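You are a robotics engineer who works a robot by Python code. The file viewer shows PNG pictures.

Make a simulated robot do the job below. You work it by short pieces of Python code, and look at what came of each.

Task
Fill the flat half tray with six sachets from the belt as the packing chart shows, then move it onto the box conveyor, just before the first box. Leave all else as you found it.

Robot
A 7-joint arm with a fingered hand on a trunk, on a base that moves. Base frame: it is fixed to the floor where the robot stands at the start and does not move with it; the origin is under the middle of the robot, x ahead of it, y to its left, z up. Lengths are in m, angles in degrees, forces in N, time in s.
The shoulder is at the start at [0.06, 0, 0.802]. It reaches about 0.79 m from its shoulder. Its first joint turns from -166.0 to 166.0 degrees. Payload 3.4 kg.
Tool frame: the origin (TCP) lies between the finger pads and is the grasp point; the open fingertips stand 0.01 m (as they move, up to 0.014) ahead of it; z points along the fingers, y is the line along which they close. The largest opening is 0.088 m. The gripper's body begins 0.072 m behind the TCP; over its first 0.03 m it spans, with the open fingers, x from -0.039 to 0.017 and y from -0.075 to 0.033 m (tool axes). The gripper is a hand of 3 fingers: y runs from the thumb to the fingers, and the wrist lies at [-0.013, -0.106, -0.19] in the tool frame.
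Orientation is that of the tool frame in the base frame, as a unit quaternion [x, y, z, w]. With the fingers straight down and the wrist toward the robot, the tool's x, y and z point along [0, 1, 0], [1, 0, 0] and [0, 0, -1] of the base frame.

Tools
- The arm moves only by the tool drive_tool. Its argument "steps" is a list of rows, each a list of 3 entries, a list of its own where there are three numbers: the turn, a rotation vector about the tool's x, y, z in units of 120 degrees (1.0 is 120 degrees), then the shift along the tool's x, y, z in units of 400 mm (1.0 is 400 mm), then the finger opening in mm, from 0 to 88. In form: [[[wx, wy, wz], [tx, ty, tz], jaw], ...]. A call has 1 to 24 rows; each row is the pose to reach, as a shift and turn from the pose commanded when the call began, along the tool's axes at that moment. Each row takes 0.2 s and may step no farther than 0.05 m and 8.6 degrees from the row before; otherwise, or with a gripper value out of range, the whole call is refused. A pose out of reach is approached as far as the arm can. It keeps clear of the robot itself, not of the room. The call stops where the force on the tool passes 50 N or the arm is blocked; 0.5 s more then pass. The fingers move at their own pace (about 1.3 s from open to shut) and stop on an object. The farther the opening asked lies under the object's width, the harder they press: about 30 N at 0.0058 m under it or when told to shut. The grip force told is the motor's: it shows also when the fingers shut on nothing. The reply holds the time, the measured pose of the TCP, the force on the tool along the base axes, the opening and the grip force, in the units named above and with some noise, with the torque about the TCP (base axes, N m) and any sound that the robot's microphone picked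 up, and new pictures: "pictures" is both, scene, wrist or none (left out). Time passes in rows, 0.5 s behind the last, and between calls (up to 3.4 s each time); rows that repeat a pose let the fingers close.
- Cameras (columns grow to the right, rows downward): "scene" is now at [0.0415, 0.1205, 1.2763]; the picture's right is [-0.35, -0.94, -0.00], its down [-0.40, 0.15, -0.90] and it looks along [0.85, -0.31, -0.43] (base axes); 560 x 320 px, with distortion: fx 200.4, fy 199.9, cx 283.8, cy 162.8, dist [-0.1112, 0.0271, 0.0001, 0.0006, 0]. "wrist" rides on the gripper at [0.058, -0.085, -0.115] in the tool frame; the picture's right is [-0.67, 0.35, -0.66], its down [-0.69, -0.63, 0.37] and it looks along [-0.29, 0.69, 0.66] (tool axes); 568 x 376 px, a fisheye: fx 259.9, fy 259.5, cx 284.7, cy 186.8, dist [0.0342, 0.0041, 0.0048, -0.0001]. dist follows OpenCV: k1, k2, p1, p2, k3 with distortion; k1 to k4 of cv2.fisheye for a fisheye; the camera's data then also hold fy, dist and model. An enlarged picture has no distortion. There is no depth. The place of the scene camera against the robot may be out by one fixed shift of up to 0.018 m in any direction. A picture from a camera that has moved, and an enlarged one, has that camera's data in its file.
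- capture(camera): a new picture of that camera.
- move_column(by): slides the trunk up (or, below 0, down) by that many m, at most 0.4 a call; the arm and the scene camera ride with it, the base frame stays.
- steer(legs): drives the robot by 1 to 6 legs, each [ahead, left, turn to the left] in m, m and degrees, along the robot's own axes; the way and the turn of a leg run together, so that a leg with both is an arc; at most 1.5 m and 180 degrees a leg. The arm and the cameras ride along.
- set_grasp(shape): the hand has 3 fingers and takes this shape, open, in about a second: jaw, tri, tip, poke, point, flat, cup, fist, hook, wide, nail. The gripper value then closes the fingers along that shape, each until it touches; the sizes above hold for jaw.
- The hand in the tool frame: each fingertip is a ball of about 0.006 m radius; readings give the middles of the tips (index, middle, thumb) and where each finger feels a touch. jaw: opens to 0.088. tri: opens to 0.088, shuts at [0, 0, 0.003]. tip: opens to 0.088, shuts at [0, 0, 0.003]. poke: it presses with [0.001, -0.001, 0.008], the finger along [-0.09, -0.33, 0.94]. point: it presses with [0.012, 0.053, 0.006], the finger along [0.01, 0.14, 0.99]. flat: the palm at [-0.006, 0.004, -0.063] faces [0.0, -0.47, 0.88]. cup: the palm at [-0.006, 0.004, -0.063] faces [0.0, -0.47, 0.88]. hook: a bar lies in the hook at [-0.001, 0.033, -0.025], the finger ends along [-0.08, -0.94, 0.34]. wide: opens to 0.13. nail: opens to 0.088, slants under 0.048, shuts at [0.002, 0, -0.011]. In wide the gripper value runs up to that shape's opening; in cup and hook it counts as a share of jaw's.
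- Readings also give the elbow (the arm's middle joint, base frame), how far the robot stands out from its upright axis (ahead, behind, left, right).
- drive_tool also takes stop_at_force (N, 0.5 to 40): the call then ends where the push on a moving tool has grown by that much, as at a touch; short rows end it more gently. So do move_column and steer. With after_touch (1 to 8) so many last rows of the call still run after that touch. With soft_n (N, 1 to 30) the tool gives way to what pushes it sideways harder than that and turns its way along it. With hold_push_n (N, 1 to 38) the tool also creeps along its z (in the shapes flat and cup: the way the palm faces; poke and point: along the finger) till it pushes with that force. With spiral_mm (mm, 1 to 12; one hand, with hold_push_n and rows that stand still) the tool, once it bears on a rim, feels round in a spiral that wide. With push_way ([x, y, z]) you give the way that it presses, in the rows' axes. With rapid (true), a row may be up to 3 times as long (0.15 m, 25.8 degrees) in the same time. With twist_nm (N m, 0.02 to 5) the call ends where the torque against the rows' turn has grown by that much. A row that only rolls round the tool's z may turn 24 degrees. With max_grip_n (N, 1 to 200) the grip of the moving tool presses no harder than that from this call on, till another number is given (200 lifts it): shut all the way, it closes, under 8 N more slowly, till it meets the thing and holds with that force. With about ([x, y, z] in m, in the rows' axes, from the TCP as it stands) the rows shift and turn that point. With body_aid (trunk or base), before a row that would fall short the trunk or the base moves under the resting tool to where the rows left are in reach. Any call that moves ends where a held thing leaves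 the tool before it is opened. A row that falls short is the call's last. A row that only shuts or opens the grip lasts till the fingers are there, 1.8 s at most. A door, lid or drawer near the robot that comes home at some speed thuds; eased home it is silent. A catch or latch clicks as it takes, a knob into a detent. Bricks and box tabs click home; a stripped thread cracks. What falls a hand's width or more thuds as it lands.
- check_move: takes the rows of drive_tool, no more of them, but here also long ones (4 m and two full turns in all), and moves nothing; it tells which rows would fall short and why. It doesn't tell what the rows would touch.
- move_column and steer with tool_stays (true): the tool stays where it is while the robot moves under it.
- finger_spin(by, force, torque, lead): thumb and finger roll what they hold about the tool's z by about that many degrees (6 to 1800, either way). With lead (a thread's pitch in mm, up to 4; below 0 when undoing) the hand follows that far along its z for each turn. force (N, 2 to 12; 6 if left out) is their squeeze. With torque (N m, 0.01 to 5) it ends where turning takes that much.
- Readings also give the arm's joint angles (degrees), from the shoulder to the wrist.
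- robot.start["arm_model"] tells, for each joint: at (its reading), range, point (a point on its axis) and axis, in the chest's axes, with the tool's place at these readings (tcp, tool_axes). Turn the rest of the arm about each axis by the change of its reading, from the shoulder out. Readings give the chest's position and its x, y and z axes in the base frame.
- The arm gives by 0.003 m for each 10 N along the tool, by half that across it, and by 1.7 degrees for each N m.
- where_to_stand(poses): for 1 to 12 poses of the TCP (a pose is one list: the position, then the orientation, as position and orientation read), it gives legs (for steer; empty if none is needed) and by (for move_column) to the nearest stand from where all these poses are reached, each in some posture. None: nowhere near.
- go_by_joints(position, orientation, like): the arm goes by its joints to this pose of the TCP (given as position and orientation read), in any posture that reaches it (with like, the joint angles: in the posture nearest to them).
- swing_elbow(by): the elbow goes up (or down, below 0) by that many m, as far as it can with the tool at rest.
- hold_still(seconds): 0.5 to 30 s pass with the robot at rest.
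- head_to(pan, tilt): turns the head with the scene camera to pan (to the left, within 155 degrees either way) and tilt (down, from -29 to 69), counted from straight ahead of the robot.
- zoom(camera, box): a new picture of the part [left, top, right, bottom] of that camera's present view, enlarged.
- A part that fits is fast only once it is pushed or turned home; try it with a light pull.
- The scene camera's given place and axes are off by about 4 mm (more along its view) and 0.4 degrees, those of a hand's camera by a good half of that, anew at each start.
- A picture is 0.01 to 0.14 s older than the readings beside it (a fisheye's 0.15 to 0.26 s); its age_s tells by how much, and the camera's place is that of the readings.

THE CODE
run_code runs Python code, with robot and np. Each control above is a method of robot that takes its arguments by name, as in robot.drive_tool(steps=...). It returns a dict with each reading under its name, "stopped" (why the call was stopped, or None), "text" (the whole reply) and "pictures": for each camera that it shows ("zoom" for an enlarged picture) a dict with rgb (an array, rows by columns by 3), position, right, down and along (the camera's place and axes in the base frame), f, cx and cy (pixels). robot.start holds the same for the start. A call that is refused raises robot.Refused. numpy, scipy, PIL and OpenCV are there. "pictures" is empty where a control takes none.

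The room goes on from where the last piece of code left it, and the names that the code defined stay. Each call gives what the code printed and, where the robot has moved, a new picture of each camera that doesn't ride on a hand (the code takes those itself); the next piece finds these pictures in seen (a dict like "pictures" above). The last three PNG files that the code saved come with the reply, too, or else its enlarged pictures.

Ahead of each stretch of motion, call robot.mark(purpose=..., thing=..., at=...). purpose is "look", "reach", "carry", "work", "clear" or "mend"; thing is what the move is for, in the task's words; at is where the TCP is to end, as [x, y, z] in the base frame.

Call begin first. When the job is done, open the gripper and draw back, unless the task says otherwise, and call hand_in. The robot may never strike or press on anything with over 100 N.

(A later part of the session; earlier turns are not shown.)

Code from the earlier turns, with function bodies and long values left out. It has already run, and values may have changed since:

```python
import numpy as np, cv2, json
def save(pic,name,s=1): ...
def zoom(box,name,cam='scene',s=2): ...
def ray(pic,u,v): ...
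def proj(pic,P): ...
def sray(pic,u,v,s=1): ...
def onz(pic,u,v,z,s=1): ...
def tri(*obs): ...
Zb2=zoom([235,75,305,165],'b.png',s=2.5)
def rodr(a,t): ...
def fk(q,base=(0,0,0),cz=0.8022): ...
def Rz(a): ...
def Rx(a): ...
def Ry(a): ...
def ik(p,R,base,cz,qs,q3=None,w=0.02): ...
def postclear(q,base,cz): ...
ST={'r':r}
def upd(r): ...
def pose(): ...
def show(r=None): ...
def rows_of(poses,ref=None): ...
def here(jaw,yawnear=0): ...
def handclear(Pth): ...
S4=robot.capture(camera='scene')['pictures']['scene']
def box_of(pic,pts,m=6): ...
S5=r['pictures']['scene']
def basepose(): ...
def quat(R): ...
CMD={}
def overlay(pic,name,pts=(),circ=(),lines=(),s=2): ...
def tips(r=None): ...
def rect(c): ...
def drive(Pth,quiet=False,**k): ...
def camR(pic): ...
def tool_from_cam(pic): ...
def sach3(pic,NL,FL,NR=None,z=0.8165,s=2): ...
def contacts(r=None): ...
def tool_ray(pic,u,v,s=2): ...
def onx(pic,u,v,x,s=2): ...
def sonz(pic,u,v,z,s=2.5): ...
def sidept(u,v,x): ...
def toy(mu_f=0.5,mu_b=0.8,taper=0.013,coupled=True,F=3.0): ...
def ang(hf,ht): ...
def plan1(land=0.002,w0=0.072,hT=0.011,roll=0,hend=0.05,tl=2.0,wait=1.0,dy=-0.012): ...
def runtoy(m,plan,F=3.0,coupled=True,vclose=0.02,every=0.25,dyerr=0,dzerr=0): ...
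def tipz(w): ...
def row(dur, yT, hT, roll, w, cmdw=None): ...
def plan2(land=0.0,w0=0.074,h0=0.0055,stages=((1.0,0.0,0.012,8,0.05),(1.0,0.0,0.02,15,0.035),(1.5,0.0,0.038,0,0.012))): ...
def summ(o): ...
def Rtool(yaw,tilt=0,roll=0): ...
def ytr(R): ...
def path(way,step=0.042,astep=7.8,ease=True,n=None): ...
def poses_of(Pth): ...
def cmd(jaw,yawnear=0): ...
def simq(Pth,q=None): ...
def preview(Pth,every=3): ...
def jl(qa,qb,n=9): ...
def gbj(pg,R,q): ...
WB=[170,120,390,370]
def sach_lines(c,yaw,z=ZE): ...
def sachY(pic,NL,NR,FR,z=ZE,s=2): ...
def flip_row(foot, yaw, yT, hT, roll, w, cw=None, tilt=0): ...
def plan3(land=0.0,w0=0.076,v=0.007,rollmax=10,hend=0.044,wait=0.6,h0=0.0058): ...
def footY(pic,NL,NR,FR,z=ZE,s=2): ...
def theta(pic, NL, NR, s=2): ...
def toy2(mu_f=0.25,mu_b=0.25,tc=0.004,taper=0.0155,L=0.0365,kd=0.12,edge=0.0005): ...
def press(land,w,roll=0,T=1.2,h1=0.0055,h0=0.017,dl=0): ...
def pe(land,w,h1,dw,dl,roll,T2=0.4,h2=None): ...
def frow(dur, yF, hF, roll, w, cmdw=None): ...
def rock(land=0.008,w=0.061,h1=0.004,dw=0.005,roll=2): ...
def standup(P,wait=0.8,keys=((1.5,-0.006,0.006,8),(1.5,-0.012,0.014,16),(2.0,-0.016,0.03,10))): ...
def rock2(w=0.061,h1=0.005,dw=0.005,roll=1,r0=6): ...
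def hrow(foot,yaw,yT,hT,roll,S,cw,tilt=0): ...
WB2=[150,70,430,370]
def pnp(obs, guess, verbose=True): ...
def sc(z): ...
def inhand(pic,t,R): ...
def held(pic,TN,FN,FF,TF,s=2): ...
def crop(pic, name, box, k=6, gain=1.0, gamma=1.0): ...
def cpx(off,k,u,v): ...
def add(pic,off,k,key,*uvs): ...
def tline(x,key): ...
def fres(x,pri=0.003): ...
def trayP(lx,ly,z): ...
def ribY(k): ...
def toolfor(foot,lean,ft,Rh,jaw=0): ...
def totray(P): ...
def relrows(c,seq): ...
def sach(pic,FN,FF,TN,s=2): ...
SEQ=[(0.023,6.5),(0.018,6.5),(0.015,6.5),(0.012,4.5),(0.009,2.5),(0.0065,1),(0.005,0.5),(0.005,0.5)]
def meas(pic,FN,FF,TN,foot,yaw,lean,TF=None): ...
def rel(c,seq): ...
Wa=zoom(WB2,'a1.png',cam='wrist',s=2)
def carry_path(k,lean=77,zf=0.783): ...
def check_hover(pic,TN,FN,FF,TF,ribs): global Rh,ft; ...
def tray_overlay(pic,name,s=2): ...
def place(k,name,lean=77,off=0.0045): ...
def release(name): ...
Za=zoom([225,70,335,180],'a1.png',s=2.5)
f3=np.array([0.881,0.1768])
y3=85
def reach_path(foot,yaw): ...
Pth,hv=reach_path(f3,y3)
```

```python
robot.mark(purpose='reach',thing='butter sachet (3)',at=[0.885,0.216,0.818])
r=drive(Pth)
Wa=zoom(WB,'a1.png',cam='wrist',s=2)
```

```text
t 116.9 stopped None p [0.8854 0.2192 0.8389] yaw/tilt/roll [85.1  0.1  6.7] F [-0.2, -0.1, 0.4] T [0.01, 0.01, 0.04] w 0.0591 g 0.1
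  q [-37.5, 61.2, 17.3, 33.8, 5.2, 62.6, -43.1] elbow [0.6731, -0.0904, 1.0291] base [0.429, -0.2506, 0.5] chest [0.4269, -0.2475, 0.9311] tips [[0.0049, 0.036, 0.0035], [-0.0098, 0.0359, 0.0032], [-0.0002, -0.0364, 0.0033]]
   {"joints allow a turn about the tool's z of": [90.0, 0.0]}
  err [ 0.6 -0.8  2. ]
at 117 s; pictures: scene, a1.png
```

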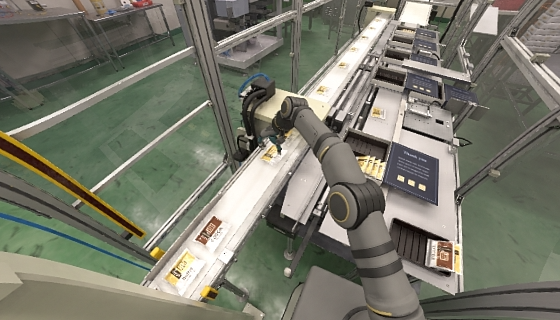

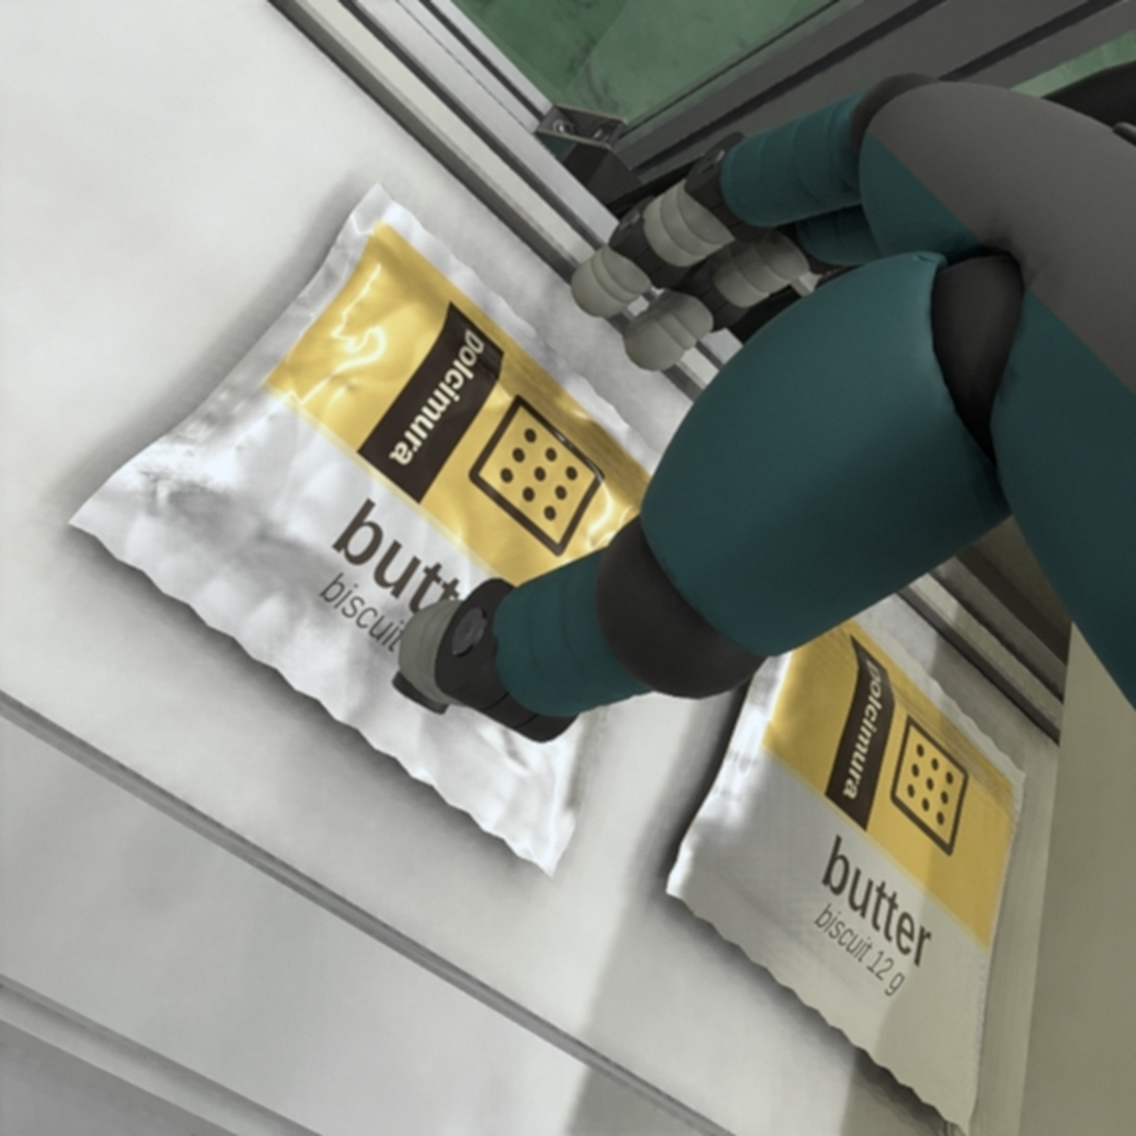

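```python
f3,y3=sach(Wa,(68,523),(554,878),(378,180)); sach(Wa,(666,893),(972,1140),(800,575))
f3=(f3+np.array([0.8815,0.1769]))/2; y3=(y3+85.3)/2
Pth=[hrow(f3,y3,0.0068,h,ro,0.0726,60) for h,ro in SEQ]
r=drive(Pth); contacts(); print(np.round(tips(),4))
Wa=zoom(WB,'a1.png',cam='wrist',s=2)
```

```text
foot [0.8824 0.1762 0.8163] w 0.0932 l 0.0735 yaw -4.6 / -4.7
foot [0.999  0.174  0.8163] w 0.0943 l 0.0675 yaw -5.9 / -9.9
t 118.9 stopped None p [0.8848 0.2193 0.8199] yaw/tilt/roll [85.4 -0.   0.1] F [0.4, 0.1, 3.4] T [0.09, 0.03, -0.05] w 0.0597 g 0.0
  q [-31.3, 55.6, 22.0, 50.6, 9.6, 48.9, -49.8] elbow [0.6759, -0.1135, 1.0479] base [0.429, -0.2506, 0.5] chest [0.4268, -0.2478, 0.9311] tips [[0.0049, 0.036, 0.0035], [-0.0091, 0.0358, 0.0032], [-0.0005, -0.0369, 0.0018]]
   {'touch': [None, [-0.0075, 0.0359, 0.011], [-0.0006, -0.0326, 0.0074]], "joints allow a turn about the tool's z of": [100.0, -10.0]}
  err [-0.6 -0.2  2.2]
   index [0.0049, 0.036, 0.0035] None None
   middle [-0.0091, 0.0358, 0.0032] [-0.0075, 0.0359, 0.011] [1.6 0.1 7.8]
   thumb [-0.0005, -0.0369, 0.0018] [-0.0006, -0.0326, 0.0074] [-0.1  4.3  5.6]
[[0.8828 0.2556 0.8163]
 [0.8967 0.2543 0.8166]
 [0.8823 0.1825 0.8182]]
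at 119 s; pictures: scene, a1.png
```

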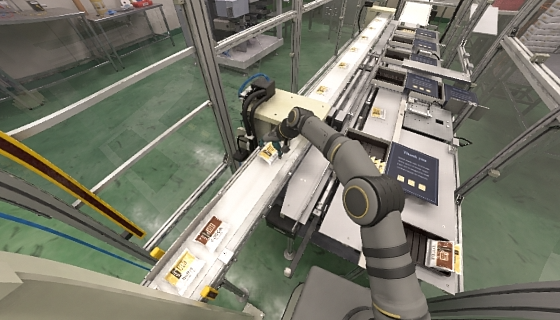

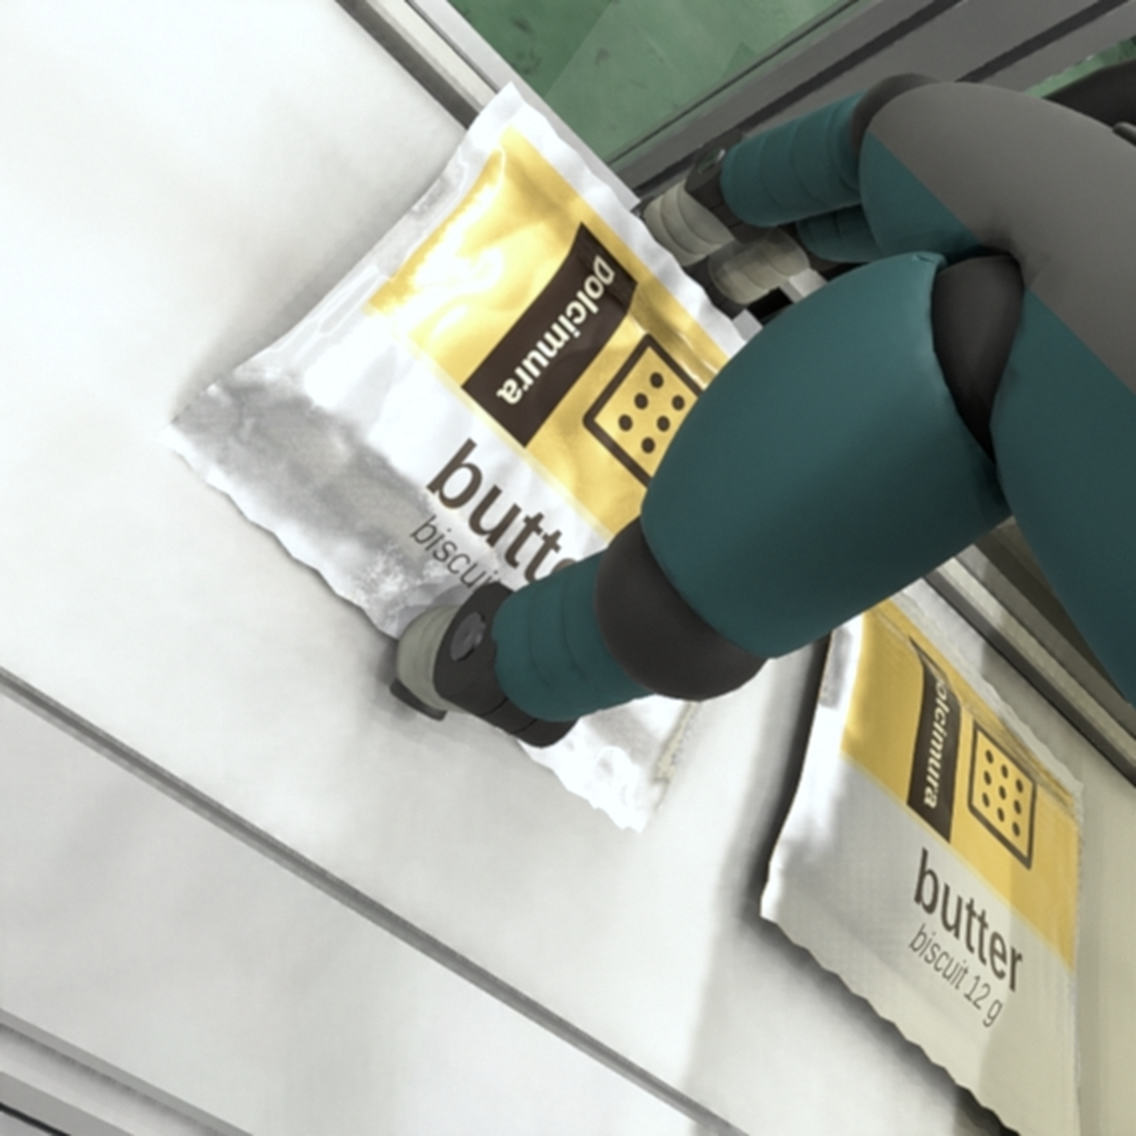

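```python
def spacing(r=None):
    t=(r or ST['r'])['fingertips']; return (t[0][1]+t[1][1])/2-t[2][1]
LOW=[(-0.0005,0.001,0.5,22),(-0.001,0.0015,1,22),(-0.002,0.002,1.5,22),(-0.003,0.003,2,22),(-0.004,0.0035,2.5,22),(-0.005,0.004,3,22)]
UP=[(-0.002,0.828,2.5,17),(-0.004,0.835,2,17),(-0.006,0.841,1.5,23),(-0.008,0.844,1,23),(-0.010,0.845,0.5,23),(-0.011,0.849,0,19),(-0.012,0.852,0,19),(-0.012,0.852,0,0),(-0.012,0.852,0,0)]
def standup(yn=90):
    r=drive(rel(cmd(60,yn),LOW),max_grip_n=10); contacts(); print('spacing',spacing())
    if r['stopped'] or spacing()>0.040: return False
    c1=cmd(22,yn)
    r=drive(rel(c1,[(dy,z-c1[2],ro,j) for dy,z,ro,j in UP]),max_grip_n=7); contacts(); return True
ok=standup()
Wa=zoom(WB2,'a1.png',cam='wrist',s=2)
```

```text
t 120.7 stopped None p [0.8845 0.2147 0.8222] yaw/tilt/roll [85.3 -0.1  3. ] F [-0.5, 1.1, -0.9] T [-0.01, 0.02, 0.0] w 0.0269 g 10.0
  q [-32.7, 55.9, 20.3, 48.3, 8.0, 52.4, -47.7] elbow [0.6736, -0.1076, 1.0482] base [0.429, -0.2506, 0.5] chest [0.4269, -0.2475, 0.931] tips [[0.0059, 0.0111, 0.0007], [-0.0085, 0.0159, 0.0008], [0.0016, -0.0175, 0.0001]]
   {"joints allow a turn about the tool's z of": [100.0, -10.0]}
  err [-0.5  0.2  0.5]
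   index [0.0059, 0.0111, 0.0007] None None
   middle [-0.0085, 0.0159, 0.0008] None None
   thumb [0.0016, -0.0175, 0.0001] None None
spacing 0.031000000000000003
t 123.9 stopped None p [0.883  0.2027 0.8525] yaw/tilt/roll [85.4 -0.1  0.1] F [0.2, -0.5, -0.4] T [0.0, -0.03, 0.01] w 0.0025 g 7.0
  q [-28.6, 49.7, 22.9, 54.9, 10.5, 50.7, -50.1] elbow [0.6729, -0.128, 1.0761] base [0.429, -0.2506, 0.5] chest [0.4268, -0.2476, 0.9311] tips [[0.0054, 0.0072, 0.0039], [-0.0095, 0.0083, 0.005], [-0.0001, -0.0103, 0.0034]]
   {'mean force': [0.0, -0.26, 0.33], 'touch': [[0.0051, 0.0035, 0.0041], [-0.0094, 0.0038, 0.0038], [0.0001, -0.0051, 0.0019]], "joints allow a turn about the tool's z of": [100.0, -20.0]}
  err [-1.1  0.1  0.5]
   index [0.0054, 0.0072, 0.0039] [0.0051, 0.0035, 0.0041] [-0.3 -3.7  0.2]
   middle [-0.0095, 0.0083, 0.005] [-0.0094, 0.0038, 0.0038] [ 0.1 -4.5 -1.2]
   thumb [-0.0001, -0.0103, 0.0034] [0.0001, -0.0051, 0.0019] [ 0.2  5.2 -1.5]
at 124 s; pictures: scene, a1.png
```

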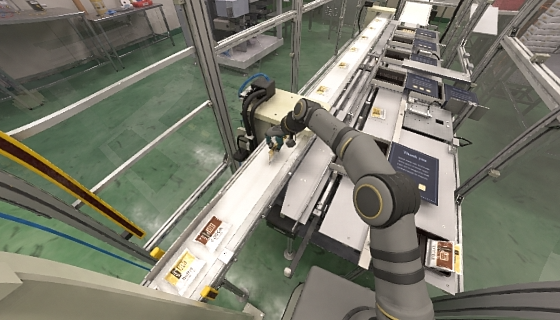

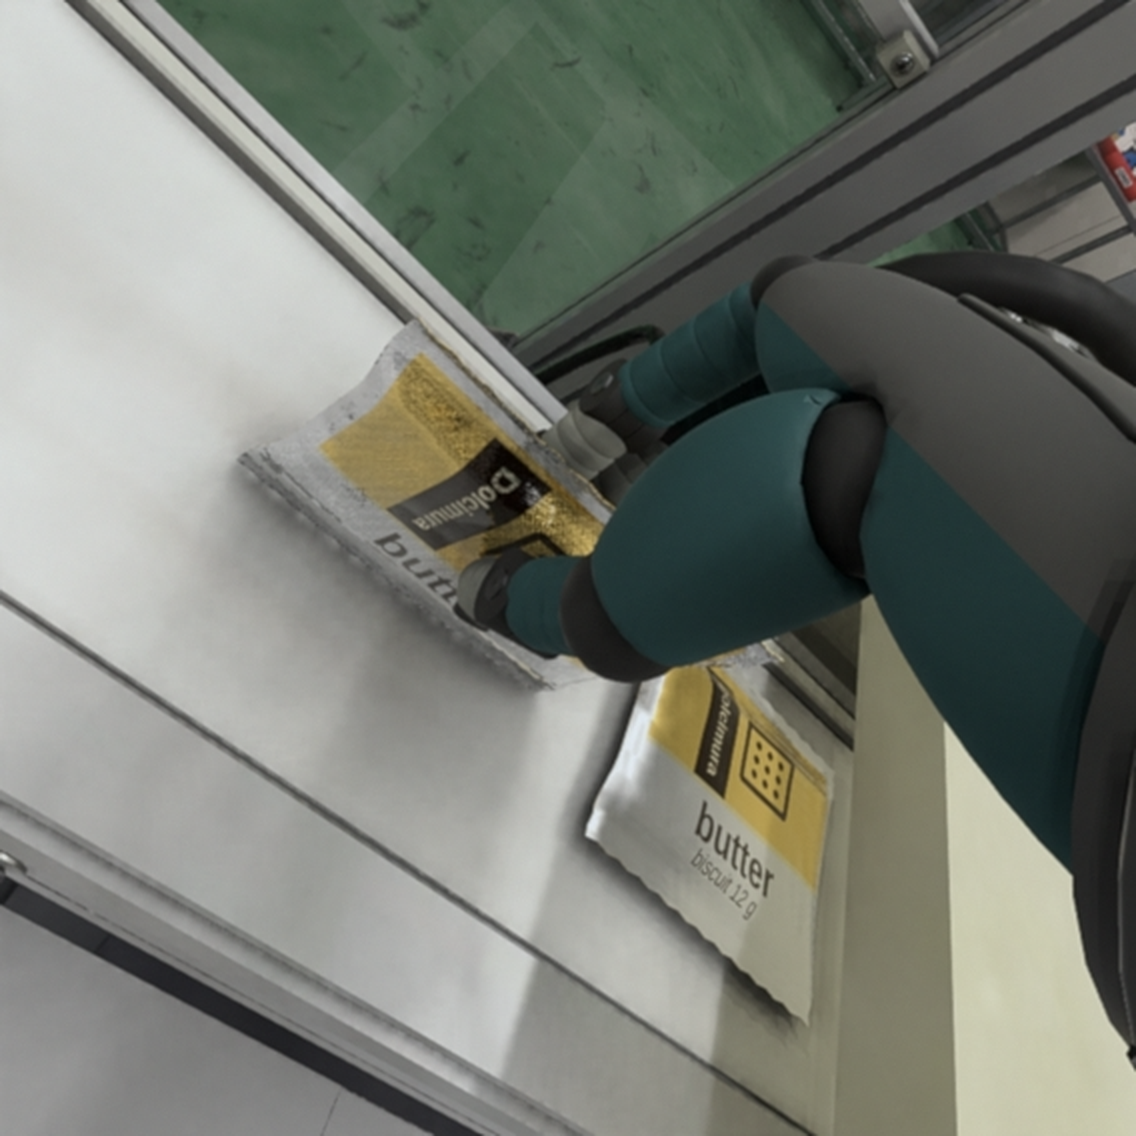

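```python
ft,Rh=held(Wa,(413,319),(240,459),(538,690),(785,657))
Pth,w=carry_path(3,zf=0.785); print(len(Pth),np.round(w,4)); preview(Pth,6)
```

```text
in hand: foot [0.0008 0.0039 0.0421] rotvec [-3.2 -0.1 -3.2] rms 0.16
24 [  0.7751  -0.3631   0.8266 -96.1311  -0.6724  16.1545   0.    ]
    1 [ 0.875  0.192  0.871 80.95   0.     0.   ] [-28.  43.  22.  62.  11.  48. -45.] [ 0.66 -0.14  1.1 ] [0.35  0.361 0.476 0.409]
    7 [ 0.819  0.032  0.91  33.102  0.     0.   ] [-32.  -1.   8. 115.  -8.  30.  13.] [ 0.51 -0.23  1.19] [0.355 0.33  0.37  0.328]
    13 [  0.794  -0.108   0.91  -14.744  -0.002   0.042] [-20. -18.  15. 131. -32.  47.  68.] [ 0.44 -0.26  1.19] [0.366 0.328 0.355 0.359]
    19 [  0.783  -0.253   0.895 -61.819  -0.402   8.042] [ -5. -17.   6. 130. -30.  62.  87.] [ 0.44 -0.25  1.19] [0.359 0.359 0.452 0.49 ]
    24 [  0.775  -0.363   0.827 -96.131  -0.672  16.154] [  7.  -3.  -6. 129. -26.  55.  98.] [ 0.51 -0.25  1.19] [0.367 0.378 0.564 0.616]
would fall short: row 24 (row 24: joint 6, 7 at its end (1 is at the shoulder); short by 0.004 m and 59.0 degrees; another posture of the arm reaches the last pose; with body_aid the robot looks for a place from which the rows are in reach)
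fingertips at the last pose, as now bent (base frame): [[0.
at 124 s; pictures: scene
```

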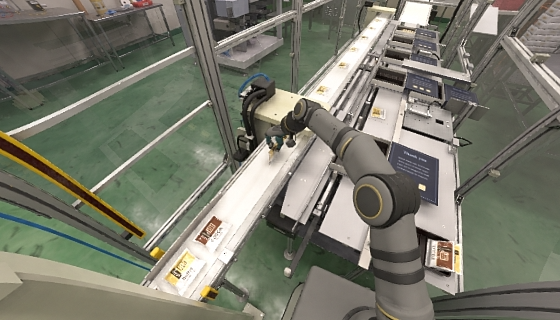

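```python
def carry_path(k,lean=77,zf=0.783):
    c=cmd(0,90)
    w=toolfor(trayP(0,ribY(k)-0.005,zf),lean,ft,Rh); w[3]=max(w[3],c[3]-177)
    way=[c,[c[0]+0.2*(0.79-c[0]),c[1]-0.025,0.888,c[3]-10,0,0,0],[c[0]+0.6*(0.79-c[0]),0.07,0.91,45,0,0,0],[0.795,-0.10,0.91,-12,0,0,0],[0.783,w[1]+0.11,0.895,-62,w[4]*0.6,w[5]*0.5,0],[w[0],w[1]+0.022,0.858,w[3]+7,w[4],w[5]*0.9,0],w]
    return path(way,step=0.047,astep=8.3),w
Pth,w=carry_path(3,zf=0.786); print(len(Pth),np.round(w,4))
chk=robot.check_move(steps=rows_of(poses_of(Pth),(CMD['p'],CMD['R'])))['text']; print(chk[:200])
if chk.startswith('every row'):
    robot.mark(purpose='carry',thing='butter sachet (3)',at=[0.776,-0.363,0.798])
    r=drive(Pth); contacts()
    Wc=zoom(WB2,'a1.png',cam='wrist',s=2)
    ZT=zoom([378,200,482,292],'a2.png',s=2.5)
```

```text
23 [  0.7751  -0.3631   0.8276 -91.6645  -0.6724  16.1545   0.    ]
every row is in reach
fingertips at the last pose, as now bent (base frame): [[0.779, -0.369, 0.821], [0.764, -0.369, 0.821], [0.775, -0.353, 0.827]]
t 129.7 stopped None p [ 0.7749 -0.3635  0.8261] yaw/tilt/roll [-91.5  -0.8  16.3] F [0.3, 0.4, 0.5] T [0.01, 0.02, -0.02] w 0.0036 g 7.1
  q [7.2, -3.9, -6.6, 129.9, -26.3, 53.4, 93.7] elbow [0.5031, -0.2525, 1.1954] base [0.429, -0.2506, 0.5] chest [0.4273, -0.2471, 0.9311] tips [[0.0057, 0.0064, 0.0036], [-0.0086, 0.0072, 0.0029], [0.0018, -0.0102, 0.0034]]
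   {'touch': [[0.005, 0.0037, 0.0042], [-0.0085, 0.0029, 0.0028], [0.0008, -0.0063, 0.0017]], "joints allow a turn about the tool's z of": [140.0, -280.0]}
  err [-0.2 -0.4 -1.5]
   index [0.0057, 0.0064, 0.0036] [0.005, 0.0037, 0.0042] [-0.7 -2.7  0.6]
   middle [-0.0086, 0.0072, 0.0029] [-0.0085, 0.0029, 0.0028] [ 0.1 -4.3 -0.1]
   thumb [0.0018, -0.0102, 0.0034] [0.0008, -0.0063, 0.0017] [-1.   3.9 -1.7]
at 130 s; pictures: scene, a1.png, a2.png
```

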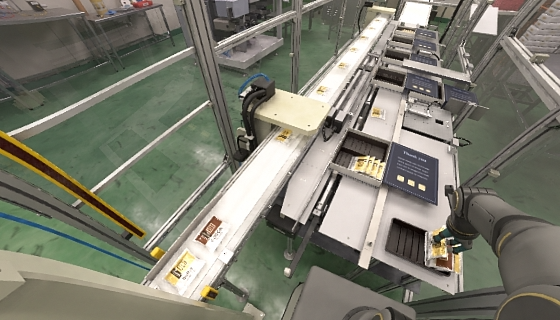

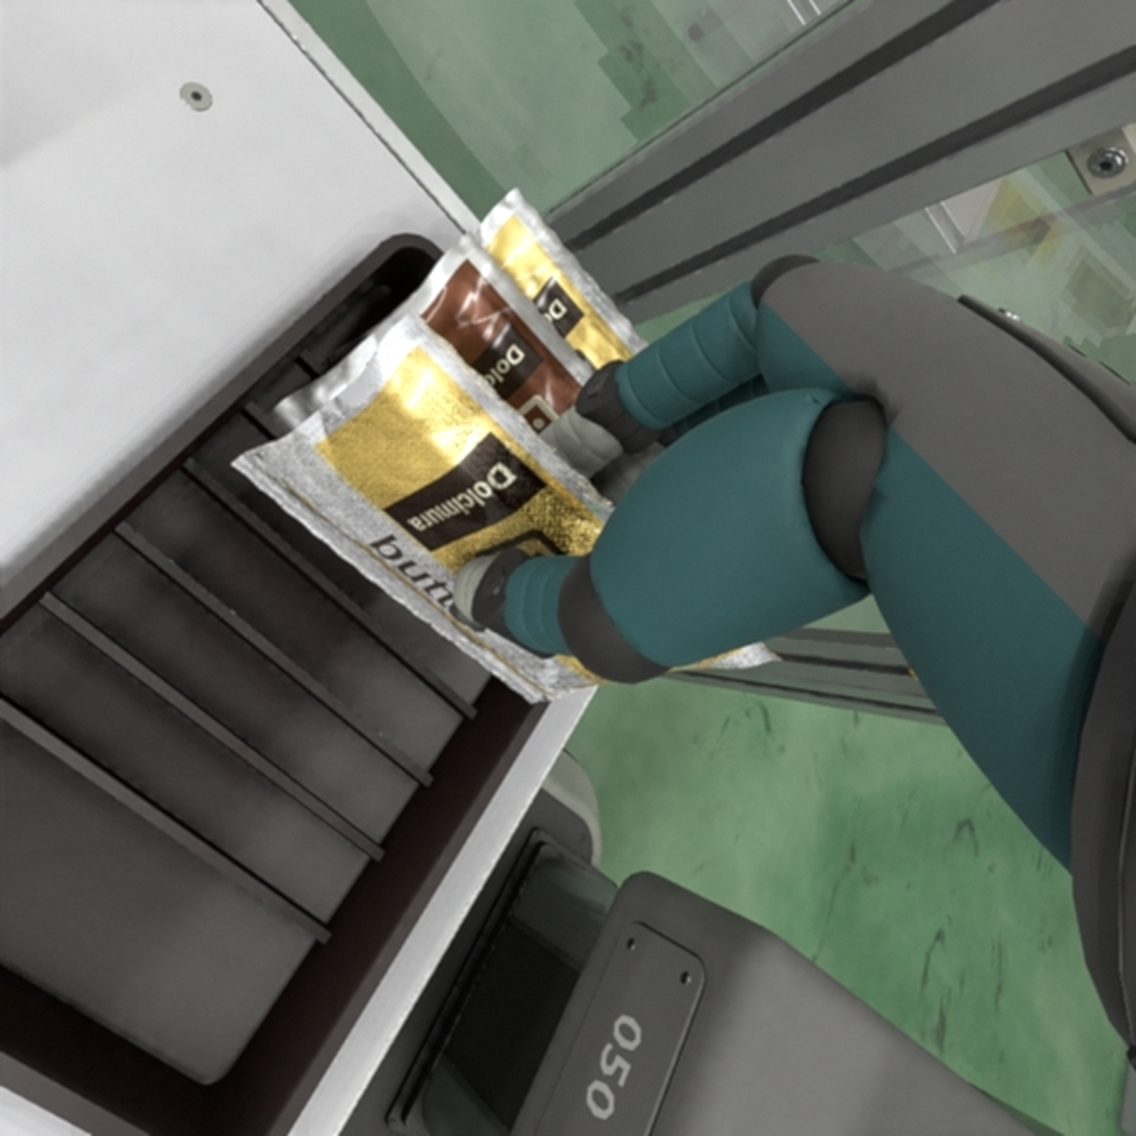

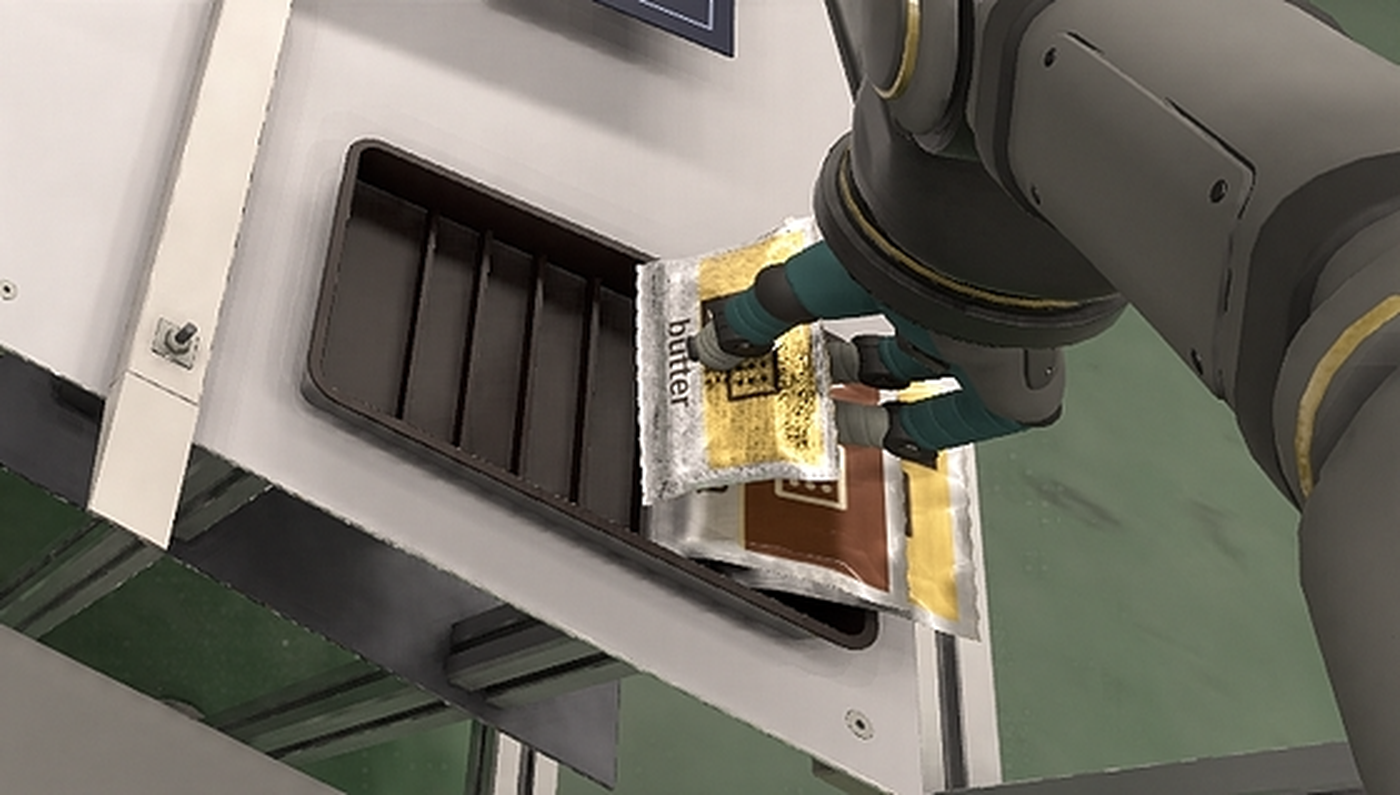

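```python
check_hover(Wc,(412,313),(231,464),(533,704),(781,659),[(3,(189,466),(473,712)),(4,(120,530),(430,780)),(5,(43,598),(381,854))])
r=place(3,'butter sachet (3)',lean=81,off=0.005)
Wd=zoom(WB2,'a1.png',cam='wrist',s=2)
if r['stopped'] is None and abs(r['ft_force'][2])<3:
    r=release('butter sachet (3)')
    We=zoom(WB2,'a2.png',cam='wrist',s=2)
    ZT=zoom([378,200,482,292],'a3.png',s=2.5)
```

```text
in hand: foot [0.0011 0.0009 0.0423] rotvec [-0.8 -0.4 -1.9] rms 0.13
FN [ 0.0458 -0.0081  0.7857]
FF [-0.0472 -0.0141  0.7869]
rib 3 model -0.0088 [array([ 0.0508, -0.0068]), array([-0.0487, -0.0079])]
rib 4 model 0.0113 [array([0.051 , 0.0134]), array([-0.0492,  0.0121])]
rib 5 model 0.0314 [array([0.0518, 0.033 ]), array([-0.0492,  0.0322])]
[  0.7745  -0.3615   0.799  -95.0111   0.1087   9.8259   0.    ]
t 130.9 stopped None p [ 0.7741 -0.3611  0.798 ] yaw/tilt/roll [-94.6   0.2   9.8] F [0.2, -0.5, 0.5] T [-0.01, 0.0, 0.02] w 0.0036 g 6.9
  q [5.2, 0.0, -3.5, 133.4, -36.2, 50.7, 110.7] elbow [0.5199, -0.2495, 1.19] base [0.429, -0.2506, 0.5] chest [0.4273, -0.247, 0.9311] tips [[0.0057, 0.0064, 0.0036], [-0.0086, 0.0072, 0.0029], [0.0018, -0.0102, 0.0034]]
   {'touch': [[0.0054, 0.0025, 0.0034], [-0.0089, 0.0027, 0.0032], [0.001, -0.0048, 0.0017]], "joints allow a turn about the tool's z of": [150.0, -40.0]}
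  err [-0.4  0.4 -1. ]
   index [0.0057, 0.0064, 0.0036] [0.0054, 0.0025, 0.0034] [-0.3 -3.9 -0.2]
   middle [-0.0086, 0.0072, 0.0029] [-0.0089, 0.0027, 0.0032] [-0.3 -4.5  0.3]
   thumb [0.0018, -0.0102, 0.0034] [0.001, -0.0048, 0.0017] [-0.8  5.4 -1.7]
t 132.9 stopped None p [ 0.7741 -0.3717  0.8655] yaw/tilt/roll [-94.6   0.2   9.8] F [0.6, 0.0, -0.3] T [0.02, 0.03, 0.0] w 0.0367 g 0.1
  q [6.1, -8.2, -4.5, 127.6, -32.0, 61.6, 100.4] elbow [0.4829, -0.2472, 1.1956] base [0.429, -0.2506, 0.5] chest [0.4272, -0.247, 0.9311] tips [[0.0048, 0.026, 0.0033], [-0.0091, 0.0261, 0.0028], [0.0, -0.0268, 0.0035]]
   {"joints allow a turn about the tool's z of": [130.0, -280.0]}
  err [ 0.3  1.7 -1.5]
at 133 s; pictures: scene, a1.png, a2.png, a3.png
```

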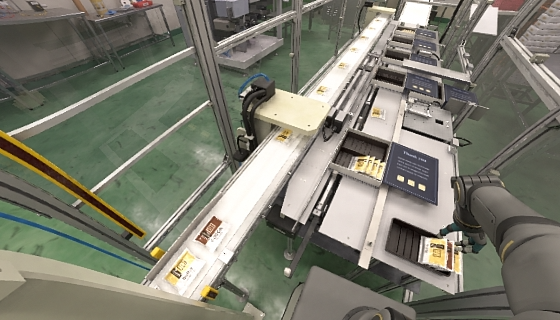

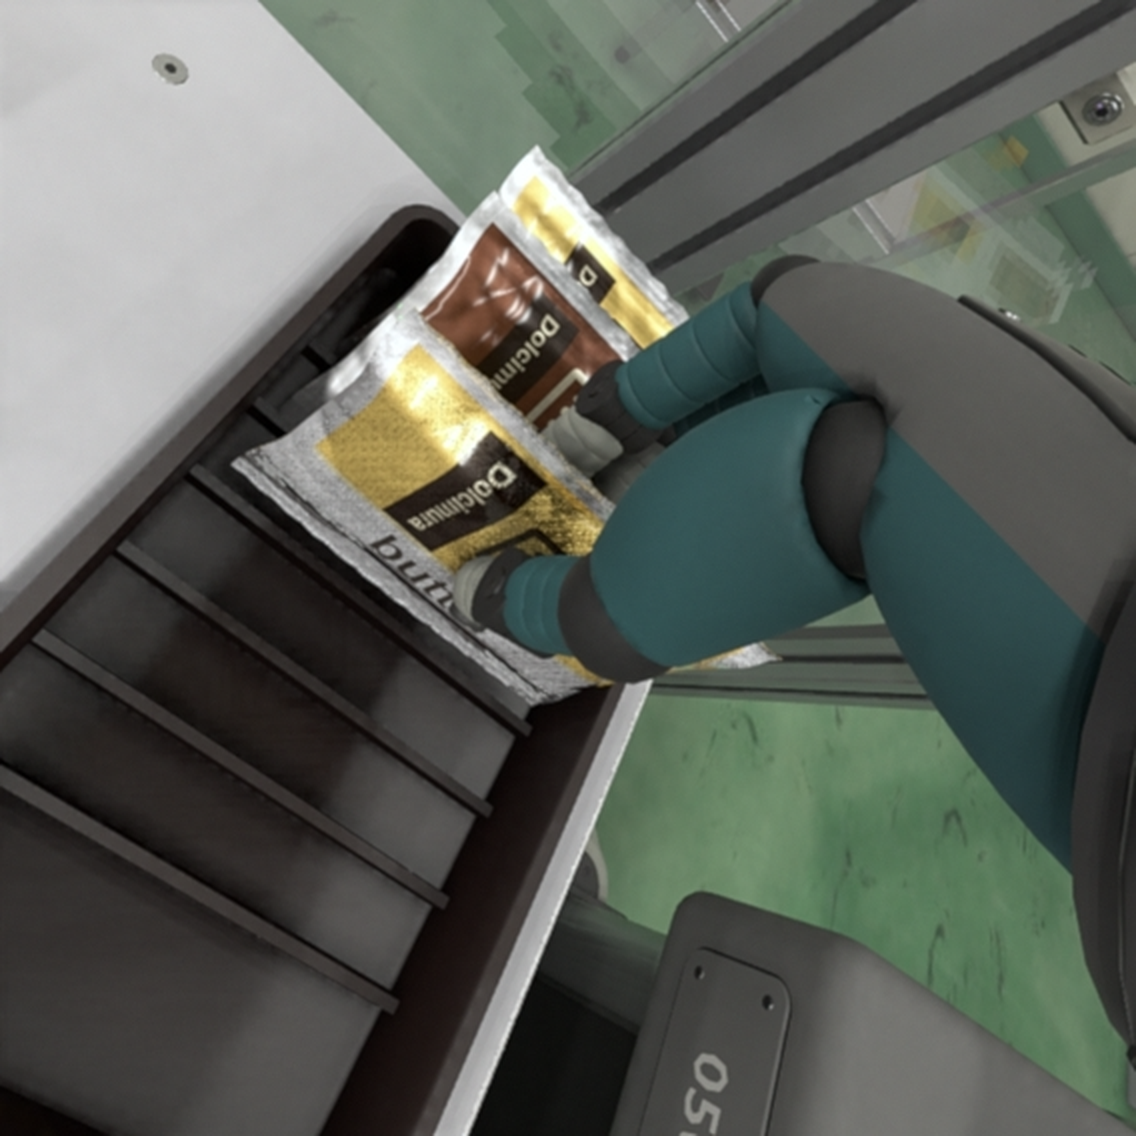

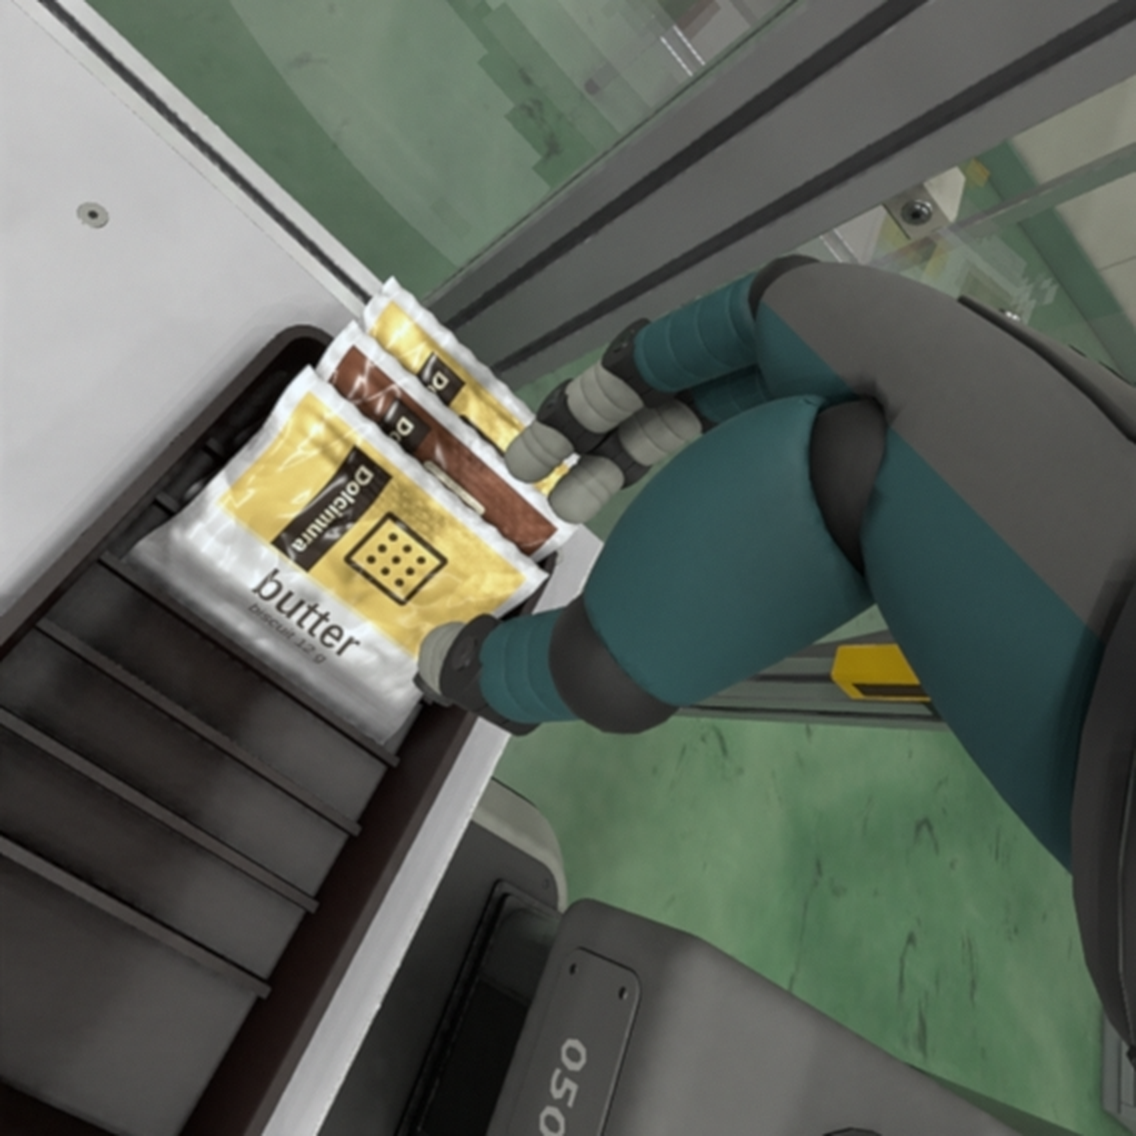

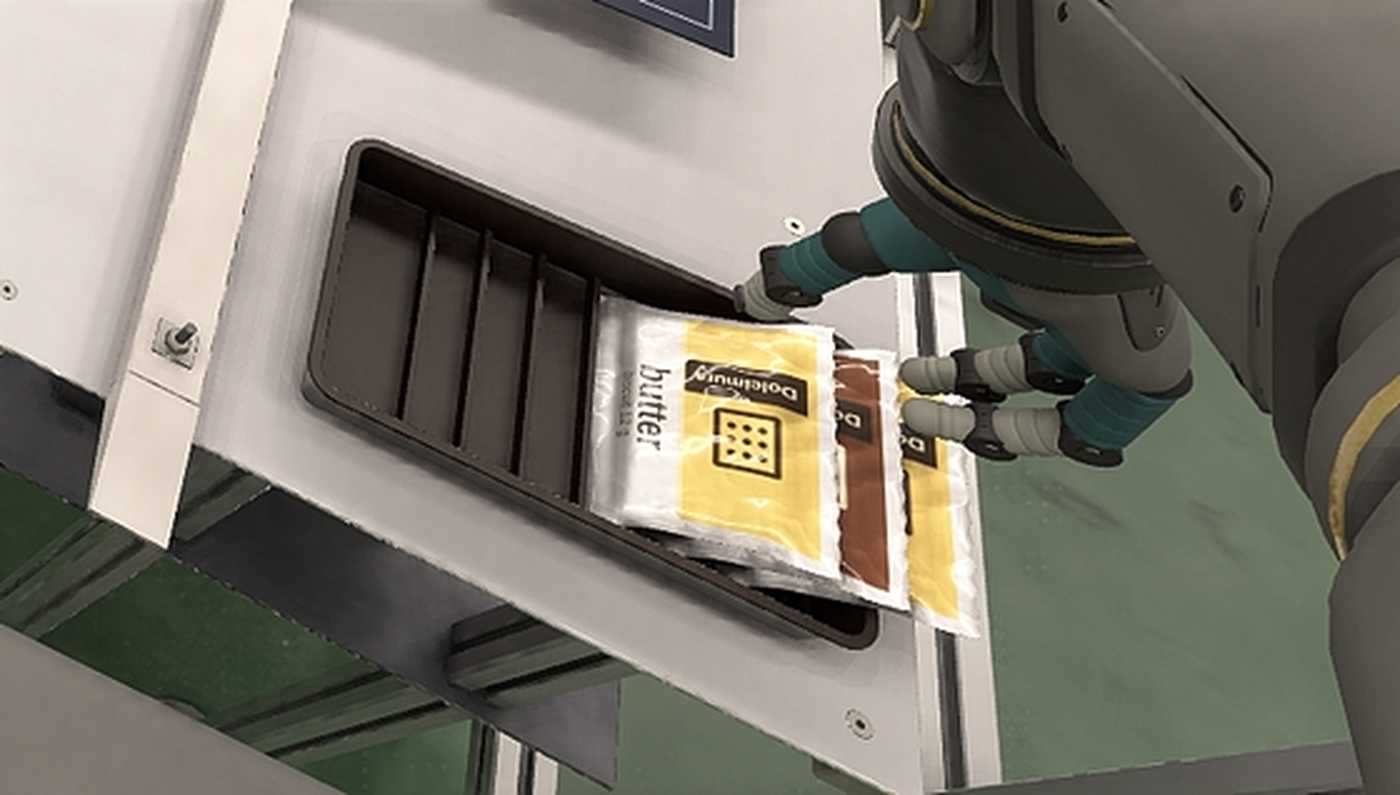

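```python
c=cmd(40,-90)
hv=[0.543,0.217,0.853,83,0,2,85]
way=[c,[0.77,c[1]+0.12,0.90,-58,0,5,55],[0.73,-0.09,0.91,-10,0,3,75],[0.63,0.08,0.91,43,0,2,85],[0.553,0.195,0.882,76,0,2,85],hv]
Pth=path(way,step=0.047,astep=8.3); print(len(Pth)); preview(Pth)
Za=zoom([150,195,250,295],'a1.png',s=2.5)
```

```text
23
    1 [  0.774  -0.359   0.872 -90.607   0.09    9.087] [  5. -10.  -3. 129. -32.  62.  99.] [ 0.47 -0.25  1.19] [0.364 0.364 0.537 0.593]
    4 [  0.771  -0.281   0.896 -66.491   0.008   5.717] [ -4. -20.   4. 134. -33.  62.  90.] [ 0.43 -0.25  1.19] [0.358 0.358 0.456 0.499]
    7 [  0.763  -0.2     0.905 -42.195   0.      4.124] [-14. -26.  10. 136. -30.  59.  80.] [ 0.41 -0.26  1.18] [0.365 0.346 0.386 0.409]
    10 [  0.739  -0.116   0.91  -17.861   0.      3.218] [-25. -28.  14. 137. -26.  54.  69.] [ 0.4  -0.28  1.18] [0.366 0.314 0.324 0.321]
    13 [ 0.705 -0.037  0.91   6.481  0.     2.566] [-35. -27.  17. 136. -23.  47.  58.] [ 0.41 -0.29  1.18] [0.366 0.272 0.273 0.243]
    16 [ 0.656  0.04   0.91  30.828  0.     2.078] [-46. -22.  19. 132. -19.  40.  46.] [ 0.43 -0.29  1.19] [0.367 0.223 0.223 0.172]
    19 [ 0.601  0.122  0.906 55.179  0.     2.   ] [-55. -10.  20. 123. -15.  34.  30.] [ 0.47 -0.25  1.19] [0.367 0.175 0.175 0.113]
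    22 [ 0.548  0.206  0.87  79.527  0.     2.   ] [-59.   8.  23. 111. -10.  26.  10.] [ 0.51 -0.18  1.18] [0.311 0.145 0.146 0.08 ]
    23 [ 0.543  0.217  0.853 83.     0.     2.   ] [-59.  12.  24. 110. -10.  24.   6.] [ 0.52 -0.17  1.18] [0.3   0.146 0.147 0.08 ]
every row is in reach
fingertips at the last pose, as now bent (base frame): [[0.54, 0.243, 0.849], [0.554, 0.242, 0.85], [0.539, 0.19, 0.851]]
at 133 s; pictures: scene, a1.png
```

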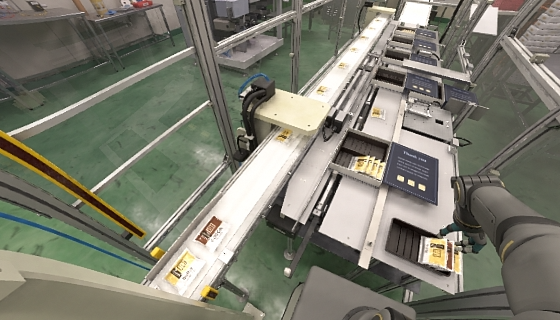

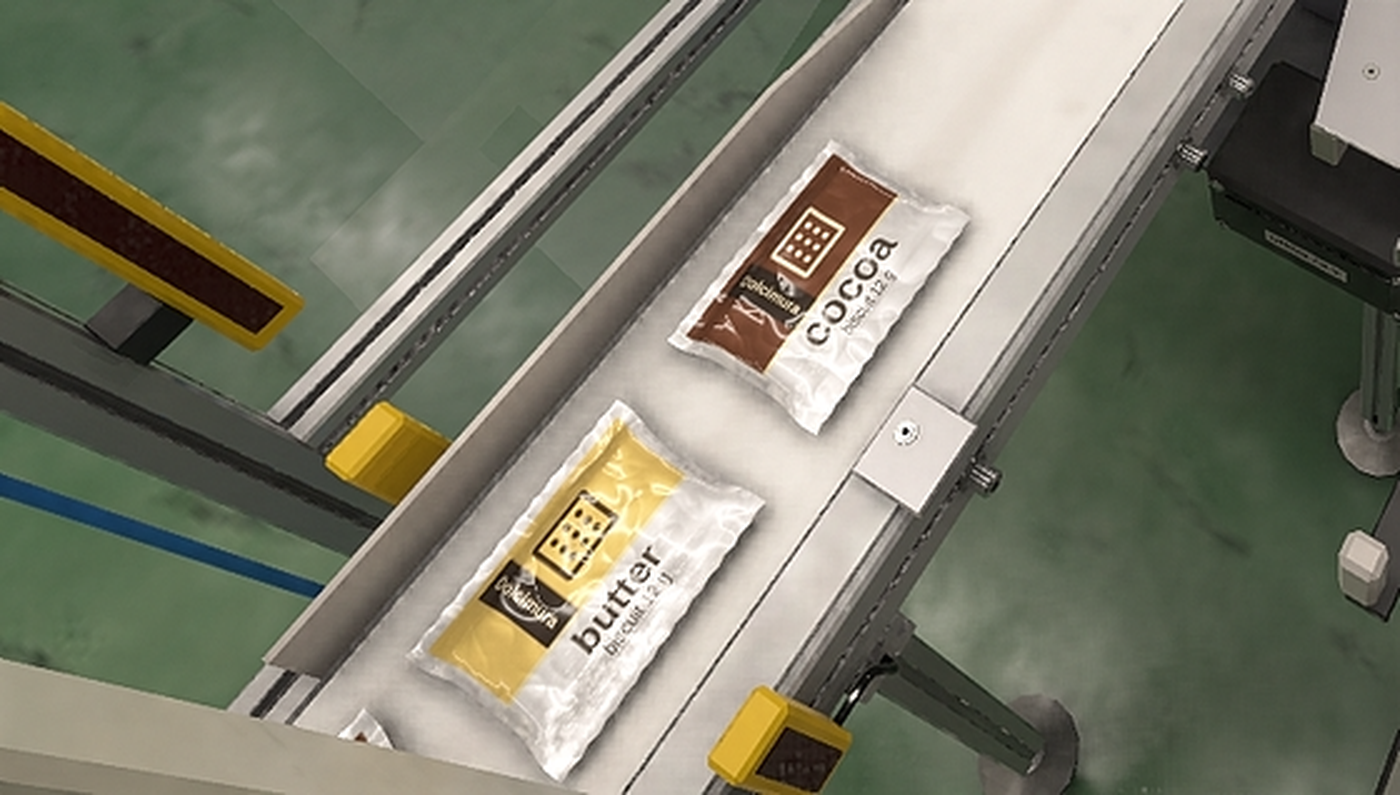

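```python
robot.mark(purpose='reach',thing='cocoa sachet (4)',at=[0.544,0.222,0.818])
r=drive(Pth)
Wa=zoom(WB,'a1.png',cam='wrist',s=2)
Wf=robot.capture(camera='wrist')['pictures']['wrist']; save(Wf,'a2.png',2)
Za=zoom([180,195,250,265],'a3.png',s=2)
```

```text
t 138.0 stopped None p [0.5413 0.2166 0.8521] yaw/tilt/roll [82.8 -0.   1.8] F [0.0, 0.5, 0.1] T [-0.02, 0.01, -0.02] w 0.0819 g 0.1
  q [-59.7, 12.2, 23.3, 110.1, -9.8, 23.6, 6.4] elbow [0.5191, -0.1691, 1.1767] base [0.429, -0.2506, 0.5] chest [0.4257, -0.2473, 0.93] tips [[0.0051, 0.0479, 0.003], [-0.0081, 0.048, 0.0036], [0.0006, -0.0496, 0.0016]]
   {"joints allow a turn about the tool's z of": [0.0, -130.0]}
  err [-1.7 -0.4 -0.9]
at 138 s; pictures: scene, a1.png, a2.png, a3.png
```

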